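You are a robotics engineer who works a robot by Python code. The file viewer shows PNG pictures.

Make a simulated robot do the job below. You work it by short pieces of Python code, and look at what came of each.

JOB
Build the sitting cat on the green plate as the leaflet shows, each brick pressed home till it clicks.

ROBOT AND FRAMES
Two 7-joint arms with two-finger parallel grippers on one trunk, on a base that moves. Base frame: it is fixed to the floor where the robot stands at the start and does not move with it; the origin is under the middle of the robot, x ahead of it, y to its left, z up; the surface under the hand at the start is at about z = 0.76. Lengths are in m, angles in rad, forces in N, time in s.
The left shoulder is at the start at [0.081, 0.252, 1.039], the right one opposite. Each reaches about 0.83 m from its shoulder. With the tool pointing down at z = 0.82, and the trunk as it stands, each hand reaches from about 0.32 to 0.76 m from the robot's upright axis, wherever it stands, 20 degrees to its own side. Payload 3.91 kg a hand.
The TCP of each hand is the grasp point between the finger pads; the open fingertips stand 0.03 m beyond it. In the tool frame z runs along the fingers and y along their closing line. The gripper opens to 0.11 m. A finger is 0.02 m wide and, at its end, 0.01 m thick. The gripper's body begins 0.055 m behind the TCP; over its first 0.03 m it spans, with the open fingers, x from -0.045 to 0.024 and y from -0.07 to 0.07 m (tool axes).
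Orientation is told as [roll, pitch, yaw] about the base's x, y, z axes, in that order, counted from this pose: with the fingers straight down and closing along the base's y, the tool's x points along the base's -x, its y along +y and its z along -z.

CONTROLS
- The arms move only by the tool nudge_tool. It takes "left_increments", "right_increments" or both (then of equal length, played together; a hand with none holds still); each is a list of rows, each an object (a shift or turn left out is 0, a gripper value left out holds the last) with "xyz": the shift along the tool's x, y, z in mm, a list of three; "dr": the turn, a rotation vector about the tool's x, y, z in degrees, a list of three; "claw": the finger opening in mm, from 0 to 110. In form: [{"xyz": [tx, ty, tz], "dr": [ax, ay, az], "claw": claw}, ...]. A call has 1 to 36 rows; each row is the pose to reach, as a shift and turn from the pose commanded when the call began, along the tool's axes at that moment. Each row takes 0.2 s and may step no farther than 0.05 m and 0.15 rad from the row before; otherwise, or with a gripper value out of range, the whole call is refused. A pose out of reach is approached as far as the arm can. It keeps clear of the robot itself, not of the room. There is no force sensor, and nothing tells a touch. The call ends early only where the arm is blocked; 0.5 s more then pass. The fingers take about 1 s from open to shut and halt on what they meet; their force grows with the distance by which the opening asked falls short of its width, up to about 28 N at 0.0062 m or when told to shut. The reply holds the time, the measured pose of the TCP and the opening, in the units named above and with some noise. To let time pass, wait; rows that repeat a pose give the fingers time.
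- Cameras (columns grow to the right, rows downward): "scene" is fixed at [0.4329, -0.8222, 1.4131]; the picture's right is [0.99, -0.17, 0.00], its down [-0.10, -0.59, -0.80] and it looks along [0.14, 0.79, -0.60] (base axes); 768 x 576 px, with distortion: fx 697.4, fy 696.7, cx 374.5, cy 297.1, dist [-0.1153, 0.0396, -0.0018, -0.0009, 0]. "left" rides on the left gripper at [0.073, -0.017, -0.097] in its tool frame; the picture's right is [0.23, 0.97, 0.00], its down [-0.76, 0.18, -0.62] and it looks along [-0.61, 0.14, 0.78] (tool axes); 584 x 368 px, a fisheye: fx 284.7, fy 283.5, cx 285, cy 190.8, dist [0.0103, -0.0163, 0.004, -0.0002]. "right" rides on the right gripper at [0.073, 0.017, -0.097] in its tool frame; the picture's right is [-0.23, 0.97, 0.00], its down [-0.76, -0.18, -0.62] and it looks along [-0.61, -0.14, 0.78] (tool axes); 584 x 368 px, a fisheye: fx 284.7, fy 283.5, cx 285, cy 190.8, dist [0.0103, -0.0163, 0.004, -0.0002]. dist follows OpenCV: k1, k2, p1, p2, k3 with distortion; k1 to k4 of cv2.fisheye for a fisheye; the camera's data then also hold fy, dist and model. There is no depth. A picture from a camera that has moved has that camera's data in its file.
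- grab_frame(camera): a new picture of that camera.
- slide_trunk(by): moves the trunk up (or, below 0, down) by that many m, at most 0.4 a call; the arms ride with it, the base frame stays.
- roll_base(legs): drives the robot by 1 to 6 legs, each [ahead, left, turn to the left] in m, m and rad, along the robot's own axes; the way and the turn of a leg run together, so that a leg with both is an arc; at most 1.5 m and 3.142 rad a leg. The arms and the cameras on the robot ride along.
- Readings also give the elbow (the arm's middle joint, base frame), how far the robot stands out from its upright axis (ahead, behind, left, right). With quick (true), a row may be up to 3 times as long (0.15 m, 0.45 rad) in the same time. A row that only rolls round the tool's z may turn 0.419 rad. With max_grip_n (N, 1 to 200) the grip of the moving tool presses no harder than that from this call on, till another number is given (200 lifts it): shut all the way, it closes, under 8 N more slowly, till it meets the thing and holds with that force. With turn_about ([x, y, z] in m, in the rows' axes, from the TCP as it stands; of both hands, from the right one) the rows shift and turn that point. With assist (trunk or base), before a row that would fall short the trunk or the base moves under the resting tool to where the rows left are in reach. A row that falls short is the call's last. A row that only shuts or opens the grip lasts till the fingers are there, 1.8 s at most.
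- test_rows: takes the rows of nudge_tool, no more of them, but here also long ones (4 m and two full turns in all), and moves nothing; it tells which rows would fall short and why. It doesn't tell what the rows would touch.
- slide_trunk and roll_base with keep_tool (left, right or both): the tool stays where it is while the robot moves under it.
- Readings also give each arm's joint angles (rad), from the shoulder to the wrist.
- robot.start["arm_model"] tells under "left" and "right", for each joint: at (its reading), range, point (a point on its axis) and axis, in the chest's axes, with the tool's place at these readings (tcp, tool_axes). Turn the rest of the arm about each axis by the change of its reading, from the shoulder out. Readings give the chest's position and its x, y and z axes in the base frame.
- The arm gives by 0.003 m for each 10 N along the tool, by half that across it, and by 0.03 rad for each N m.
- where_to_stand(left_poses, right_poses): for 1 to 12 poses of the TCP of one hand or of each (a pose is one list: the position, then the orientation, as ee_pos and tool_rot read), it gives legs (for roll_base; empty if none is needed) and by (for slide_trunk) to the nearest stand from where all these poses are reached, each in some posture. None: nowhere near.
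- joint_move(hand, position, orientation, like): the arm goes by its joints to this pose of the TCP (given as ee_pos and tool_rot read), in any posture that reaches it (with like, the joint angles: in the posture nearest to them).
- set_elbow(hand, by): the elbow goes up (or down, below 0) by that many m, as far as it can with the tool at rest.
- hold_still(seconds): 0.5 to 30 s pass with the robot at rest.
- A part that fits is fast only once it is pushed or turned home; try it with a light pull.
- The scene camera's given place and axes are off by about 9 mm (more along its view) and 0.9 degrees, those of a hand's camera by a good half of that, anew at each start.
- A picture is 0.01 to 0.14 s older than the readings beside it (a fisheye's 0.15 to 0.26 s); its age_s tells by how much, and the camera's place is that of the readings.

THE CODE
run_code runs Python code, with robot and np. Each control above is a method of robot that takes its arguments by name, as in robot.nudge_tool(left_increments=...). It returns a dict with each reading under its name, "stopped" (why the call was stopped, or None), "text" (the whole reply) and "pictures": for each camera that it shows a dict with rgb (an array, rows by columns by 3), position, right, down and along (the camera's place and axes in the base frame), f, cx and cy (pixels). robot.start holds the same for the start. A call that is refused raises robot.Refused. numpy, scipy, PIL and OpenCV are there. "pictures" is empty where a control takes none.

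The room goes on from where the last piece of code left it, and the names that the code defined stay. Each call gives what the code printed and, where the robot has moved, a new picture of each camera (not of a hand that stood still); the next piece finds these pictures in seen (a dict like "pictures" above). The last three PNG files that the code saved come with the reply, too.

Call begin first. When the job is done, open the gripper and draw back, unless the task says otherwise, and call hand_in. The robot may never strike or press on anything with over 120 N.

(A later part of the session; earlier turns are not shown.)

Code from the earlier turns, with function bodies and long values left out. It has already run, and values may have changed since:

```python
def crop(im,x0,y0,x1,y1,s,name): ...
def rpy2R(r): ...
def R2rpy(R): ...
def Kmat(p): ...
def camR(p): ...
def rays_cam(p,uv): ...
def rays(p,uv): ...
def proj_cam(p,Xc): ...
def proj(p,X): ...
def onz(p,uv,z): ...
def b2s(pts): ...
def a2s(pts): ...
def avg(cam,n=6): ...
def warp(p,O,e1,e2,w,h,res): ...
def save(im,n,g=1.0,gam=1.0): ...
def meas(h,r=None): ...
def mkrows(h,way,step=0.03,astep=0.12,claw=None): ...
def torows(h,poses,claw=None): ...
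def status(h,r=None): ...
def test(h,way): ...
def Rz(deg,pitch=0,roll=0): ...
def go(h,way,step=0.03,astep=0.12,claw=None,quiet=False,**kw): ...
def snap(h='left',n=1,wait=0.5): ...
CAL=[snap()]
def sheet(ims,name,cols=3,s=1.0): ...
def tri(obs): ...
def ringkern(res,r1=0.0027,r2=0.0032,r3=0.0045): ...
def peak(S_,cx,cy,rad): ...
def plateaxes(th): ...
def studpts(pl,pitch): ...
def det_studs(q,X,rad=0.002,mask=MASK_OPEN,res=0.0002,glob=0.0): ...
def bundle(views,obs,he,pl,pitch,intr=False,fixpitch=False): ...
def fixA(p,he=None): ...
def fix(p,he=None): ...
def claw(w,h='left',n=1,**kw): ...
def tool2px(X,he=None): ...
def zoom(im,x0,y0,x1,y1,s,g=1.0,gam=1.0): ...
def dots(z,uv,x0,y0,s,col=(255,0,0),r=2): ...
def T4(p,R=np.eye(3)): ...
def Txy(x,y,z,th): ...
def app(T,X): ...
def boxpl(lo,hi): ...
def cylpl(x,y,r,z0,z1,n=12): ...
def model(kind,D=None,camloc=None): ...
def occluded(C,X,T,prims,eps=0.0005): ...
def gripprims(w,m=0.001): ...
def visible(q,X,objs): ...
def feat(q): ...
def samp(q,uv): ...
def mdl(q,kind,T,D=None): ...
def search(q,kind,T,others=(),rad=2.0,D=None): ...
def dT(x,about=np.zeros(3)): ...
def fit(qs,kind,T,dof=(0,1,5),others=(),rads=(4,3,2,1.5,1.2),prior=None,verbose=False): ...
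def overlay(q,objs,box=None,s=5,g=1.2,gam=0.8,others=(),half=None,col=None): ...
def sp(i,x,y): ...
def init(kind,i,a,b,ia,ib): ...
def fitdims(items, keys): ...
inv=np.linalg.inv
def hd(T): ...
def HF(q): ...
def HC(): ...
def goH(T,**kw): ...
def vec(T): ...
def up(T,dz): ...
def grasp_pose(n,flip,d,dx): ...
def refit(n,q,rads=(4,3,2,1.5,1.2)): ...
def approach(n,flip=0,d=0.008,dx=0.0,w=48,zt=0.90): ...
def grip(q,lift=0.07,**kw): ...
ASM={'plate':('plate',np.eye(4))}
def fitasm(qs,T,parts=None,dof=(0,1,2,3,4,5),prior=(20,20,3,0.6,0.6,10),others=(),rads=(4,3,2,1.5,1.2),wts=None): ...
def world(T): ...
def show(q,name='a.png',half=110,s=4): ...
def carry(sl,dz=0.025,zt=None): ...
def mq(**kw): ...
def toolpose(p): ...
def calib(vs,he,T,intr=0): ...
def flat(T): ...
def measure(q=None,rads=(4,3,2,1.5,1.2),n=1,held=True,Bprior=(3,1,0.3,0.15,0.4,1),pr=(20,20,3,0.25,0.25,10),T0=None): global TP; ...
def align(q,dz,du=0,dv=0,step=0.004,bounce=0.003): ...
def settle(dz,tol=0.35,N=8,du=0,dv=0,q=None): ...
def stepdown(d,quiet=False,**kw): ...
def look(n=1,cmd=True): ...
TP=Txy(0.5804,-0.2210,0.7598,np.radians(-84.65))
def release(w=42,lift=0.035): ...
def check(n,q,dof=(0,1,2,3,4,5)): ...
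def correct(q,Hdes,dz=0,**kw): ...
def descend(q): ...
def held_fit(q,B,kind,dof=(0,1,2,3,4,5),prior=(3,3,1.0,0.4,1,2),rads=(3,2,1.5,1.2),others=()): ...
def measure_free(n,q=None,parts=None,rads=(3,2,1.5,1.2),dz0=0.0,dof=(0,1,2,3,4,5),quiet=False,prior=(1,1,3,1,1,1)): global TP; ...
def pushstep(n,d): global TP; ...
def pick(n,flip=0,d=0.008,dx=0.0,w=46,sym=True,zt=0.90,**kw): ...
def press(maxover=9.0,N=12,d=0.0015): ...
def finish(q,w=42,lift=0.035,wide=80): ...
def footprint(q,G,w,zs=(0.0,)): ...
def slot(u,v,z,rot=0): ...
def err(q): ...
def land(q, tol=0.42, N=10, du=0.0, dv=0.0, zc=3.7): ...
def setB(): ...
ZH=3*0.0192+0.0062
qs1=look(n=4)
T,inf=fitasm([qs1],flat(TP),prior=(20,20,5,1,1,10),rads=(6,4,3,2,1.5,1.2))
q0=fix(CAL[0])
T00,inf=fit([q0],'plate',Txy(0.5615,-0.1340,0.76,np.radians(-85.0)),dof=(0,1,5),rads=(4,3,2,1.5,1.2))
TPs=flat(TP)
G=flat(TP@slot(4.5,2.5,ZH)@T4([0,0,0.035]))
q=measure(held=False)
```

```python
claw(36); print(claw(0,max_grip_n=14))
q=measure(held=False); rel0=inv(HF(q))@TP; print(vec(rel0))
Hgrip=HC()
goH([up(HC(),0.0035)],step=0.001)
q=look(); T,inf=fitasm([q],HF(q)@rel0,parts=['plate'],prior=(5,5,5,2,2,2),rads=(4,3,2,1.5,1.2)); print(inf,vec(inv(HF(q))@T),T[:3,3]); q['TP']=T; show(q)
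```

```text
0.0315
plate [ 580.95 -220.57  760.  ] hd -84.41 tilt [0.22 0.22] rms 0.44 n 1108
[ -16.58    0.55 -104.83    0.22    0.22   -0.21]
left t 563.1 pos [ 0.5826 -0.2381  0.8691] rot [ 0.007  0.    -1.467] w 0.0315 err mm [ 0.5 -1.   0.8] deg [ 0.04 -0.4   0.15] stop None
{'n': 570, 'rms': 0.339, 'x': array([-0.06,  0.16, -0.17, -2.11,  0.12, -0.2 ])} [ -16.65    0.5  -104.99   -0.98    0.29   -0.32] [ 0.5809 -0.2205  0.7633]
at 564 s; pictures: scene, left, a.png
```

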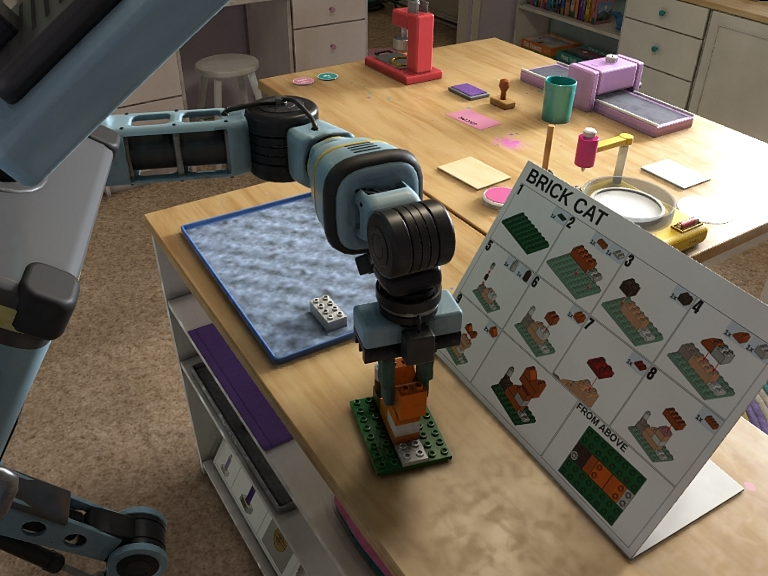

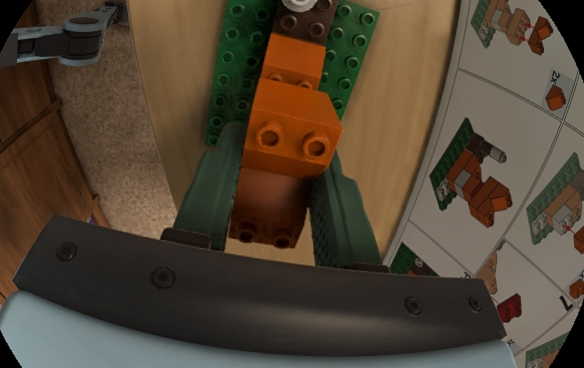

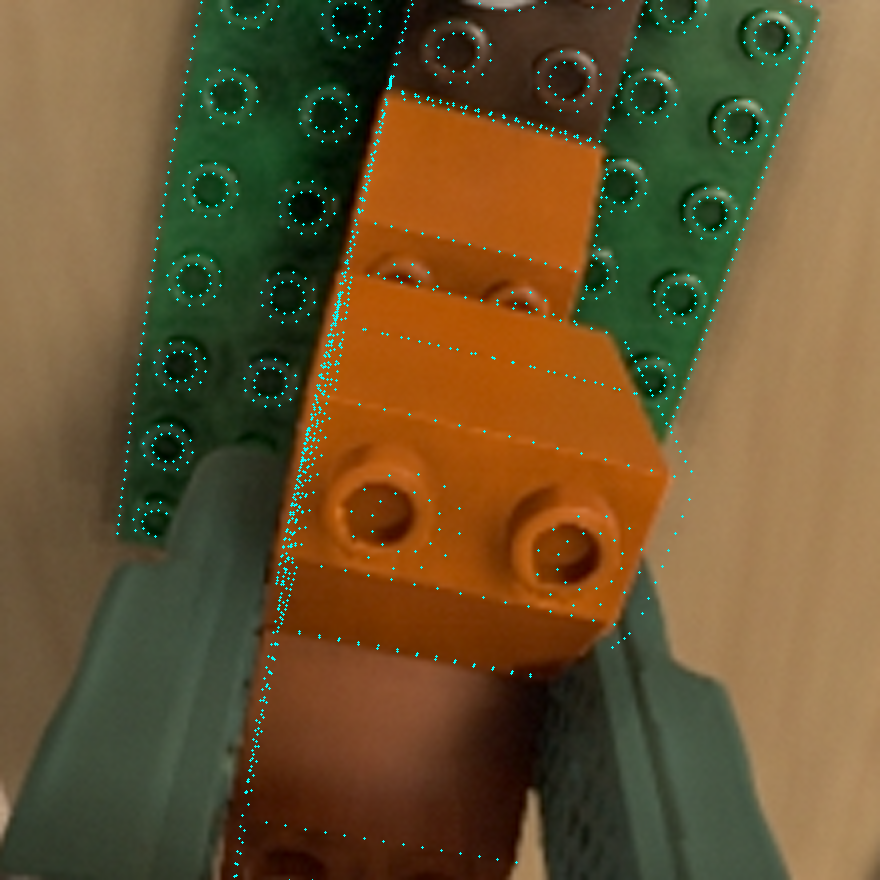

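```python
dlt=np.r_[(T00[:2,3]-np.array([0.5807,-0.2205]))/2,0]; print(dlt)
Hn=T4(dlt)@Hgrip
goH([up(Hn,0.0035)],step=0.004); goH([up(Hn,-0.0003)],step=0.001)
claw(50); goH([up(HC(),0.04)],step=0.005,quiet=True); goH([up(HC(),0.03)],step=0.015,claw=110)
TP=T4(dlt)@flat(TP); q=measure(held=False); print('from start',np.linalg.norm(TP[:2,3]-T00[:2,3]),'from build place',np.linalg.norm(TP[:2,3]-[0.5807,-0.2205]))
H=HC()
go('left',[([H[0,3],H[1,3],0.96],None),([0.49,-0.19,0.96],Rz(-40)),([0.485,-0.18,0.94],Rz(5,-22)),([0.495,-0.19,0.85],Rz(5,-45))],step=0.025)
qs2=look(n=3)
T,inf=fitasm([qs2],flat(TP),prior=(20,20,5,1,1,10),rads=(6,4,3,2,1.5,1.2)); print(inf,T[:3,3])
for n,(k,Tr) in ASM.items():
    if n=='plate': continue
    Tb,inf=fit([qs2],k,T@Tr,dof=(2,),rads=(2.5,2,1.5,1.2),others=[(ASM[m][0],T@ASM[m][1]) for m in ASM if m not in(n,'plate')])
    print(n,vec(inv(T@Tr)@Tb)[2],end='; ')
z=zoom(qs2['rgb'],150,0,430,260,5,1.7,0.75); save(z[::-1,::-1],'a.png')
```

```text
[-0.0102  0.0438  0.    ]
left t 566.3 pos [ 0.5723 -0.1935  0.8675] rot [ 0.007  0.    -1.465] w 0.0315 err mm [ 0.4 -0.2 -0.8] deg [ 0.04 -0.4   0.26] stop None
left t 567.5 pos [ 0.5725 -0.1935  0.8651] rot [ 0.005  0.001 -1.465] w 0.0315 err mm [ 0.6 -0.2  0.6] deg [ 0.09 -0.28  0.26] stop None
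left t 570.9 pos [ 0.5703 -0.1946  0.9348] rot [ 0.003  0.002 -1.472] w 0.1103 err mm [-1.6 -1.3  0.3] deg [ 0.13 -0.16 -0.14] stop None
plate [ 571.09 -177.15  759.78] hd -84.15 tilt [0.22 0.12] rms 0.40 n 1371
from start 0.045595898515039986 from build place 0.04440586015585114
left t 576.1 pos [ 0.4962 -0.1909  0.8504] rot [-0.001 -0.79   0.087] w 0.1103 err mm [ 1.2 -0.9  0.4] deg [-0.02 -0.27 -0.06] stop None
{'n': 1723, 'rms': 0.477, 'x': array([-1.85, -0.45, -1.1 ,  0.03,  0.29, -0.04])} [ 0.5705 -0.1753  0.7587]
oa -0.24; wp -0.08; br -0.58; s1 -0.33; w22 -0.35; rb -0.15; rw -0.35; o22 -0.3; red 0.32; ob 0.4; s3 0.14; s2 0.29;
at 577 s; pictures: scene, left, a.png
```

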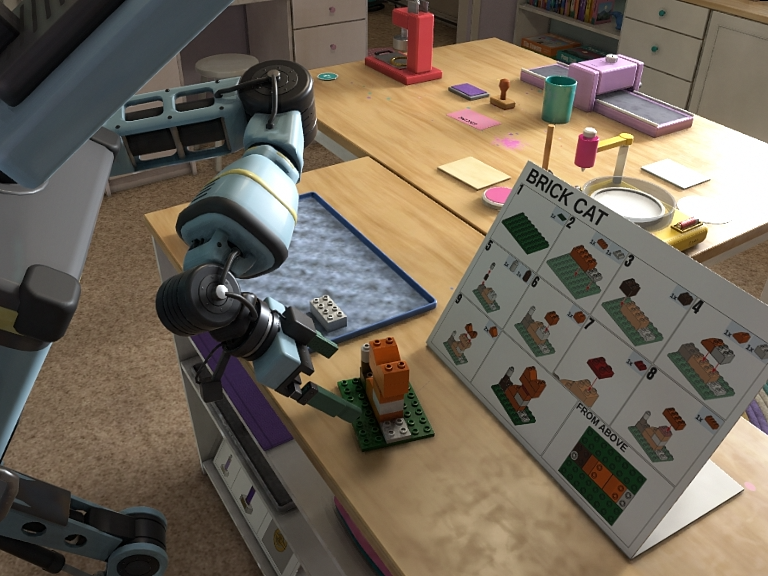

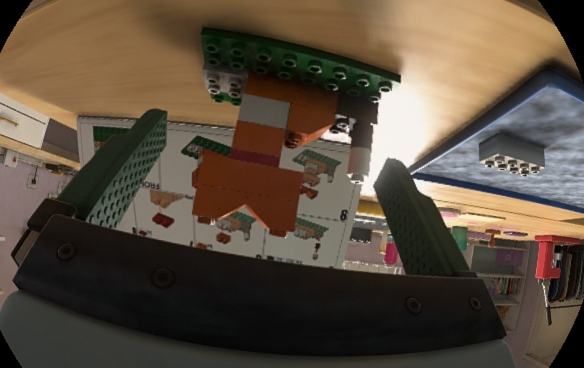

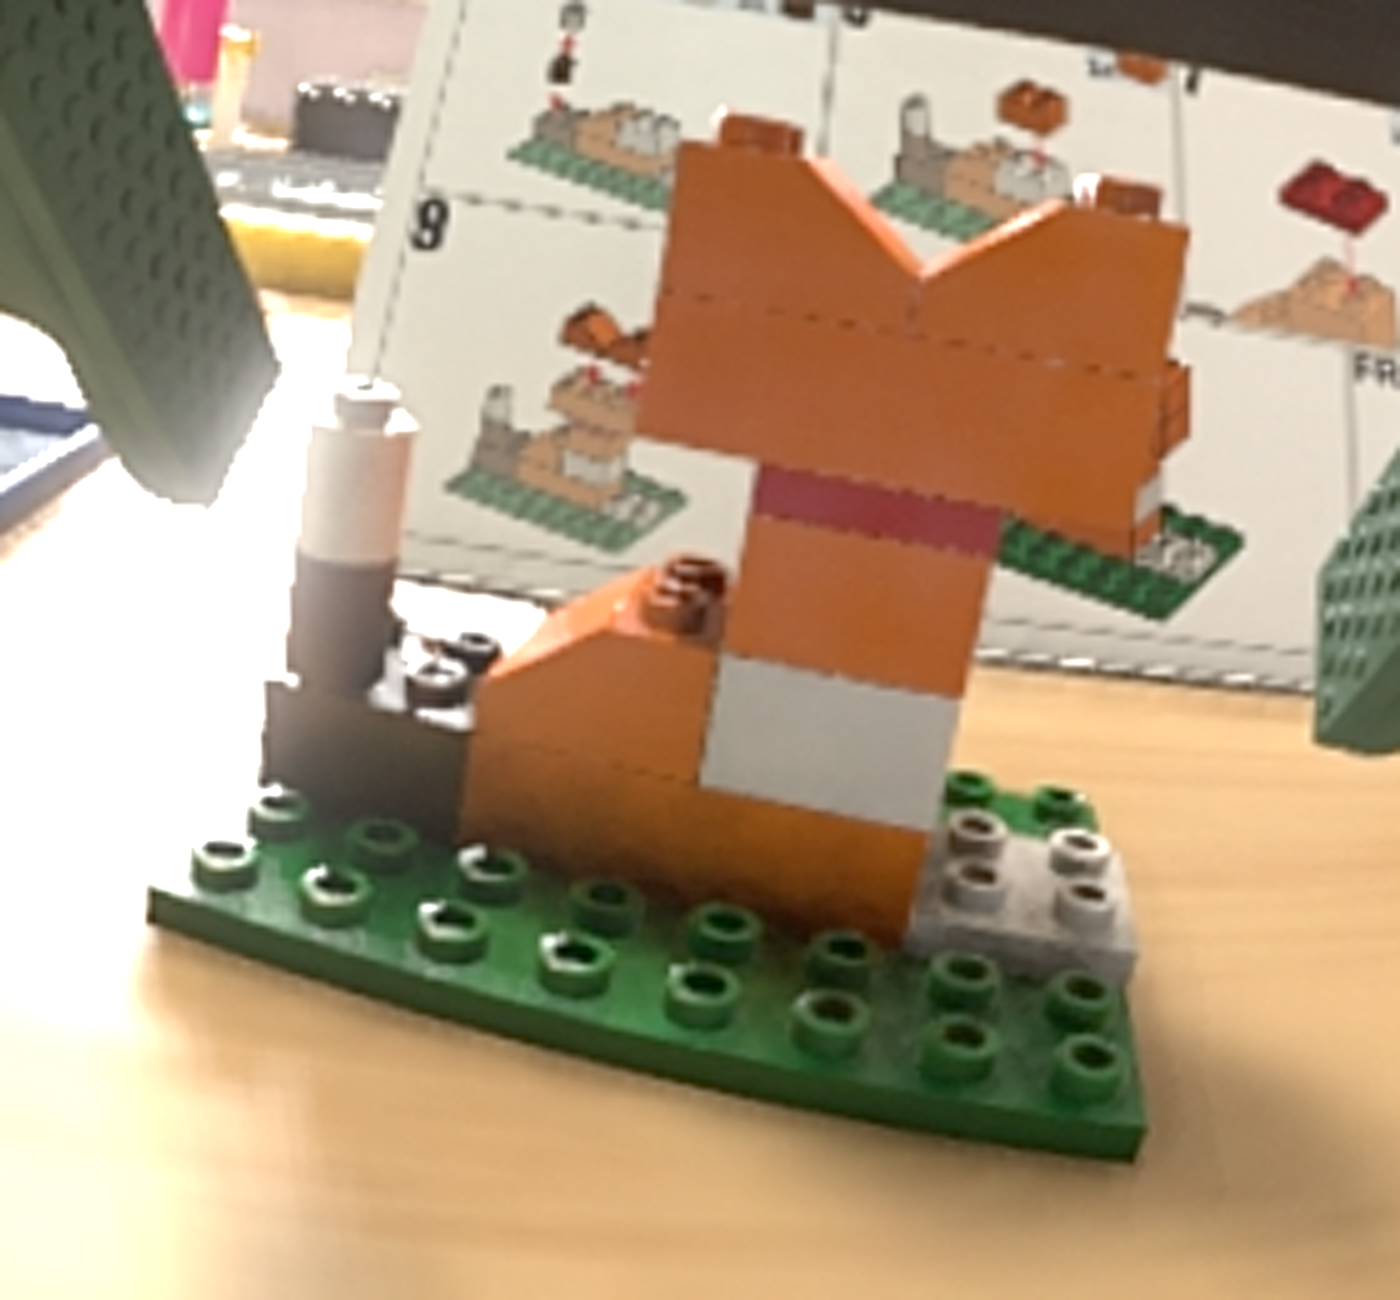

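```python
go('left',[([0.48,-0.17,0.94],Rz(5,-22)),([0.48,0.03,1.01],Rz(0))],step=0.025,claw=110)
r=robot.hold_still(seconds=2.0)
p=robot.grab_frame(camera='scene')['pictures']['scene']
save(zoom(p['rgb'],300,310,470,470,5,1.2,0.85),'a.png')
```

```text
left t 579.6 pos [0.4794 0.0293 1.0104] rot [-0.003 -0.003 -0.001] w 0.1103 err mm [-0.6 -0.7  0.4] deg [-0.17 -0.17 -0.06] stop None
at 582 s; pictures: scene, left, a.png
```

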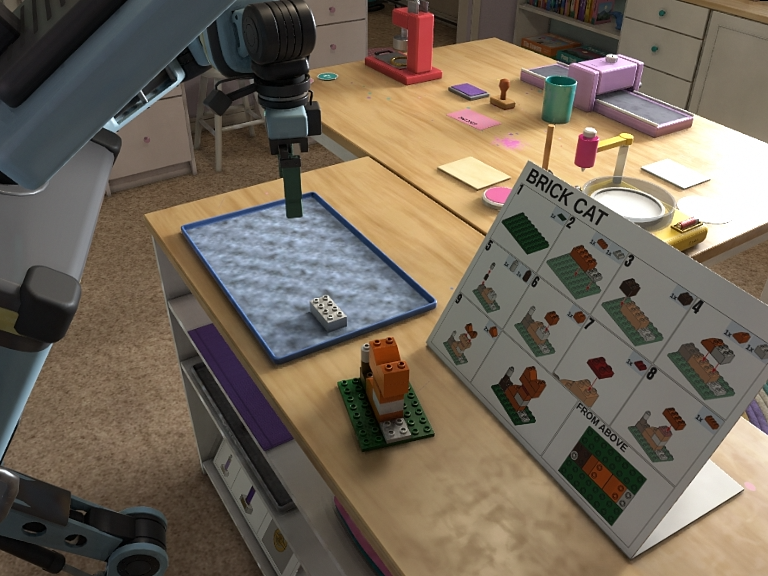

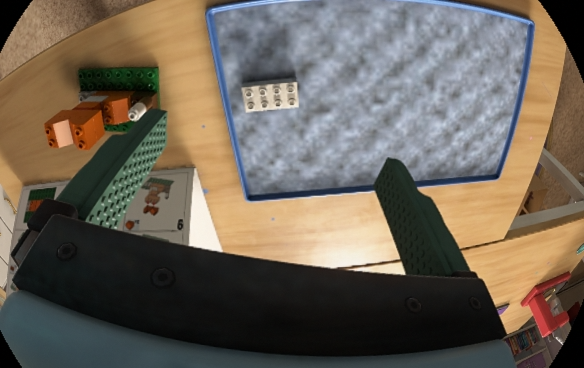

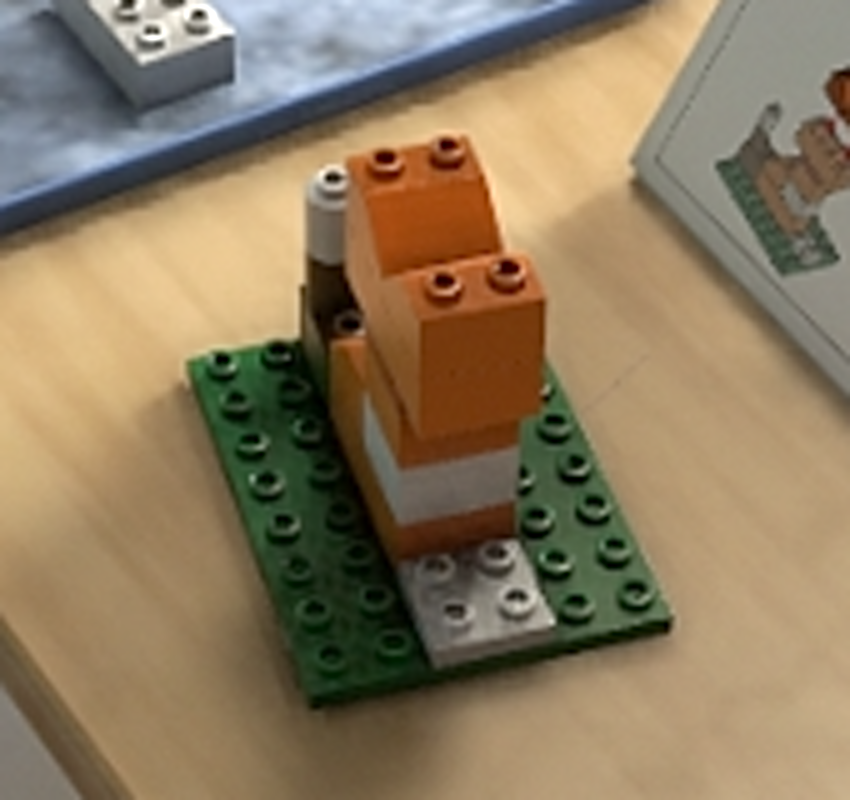

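Request:
hand_in()

```text
Handed in.
```

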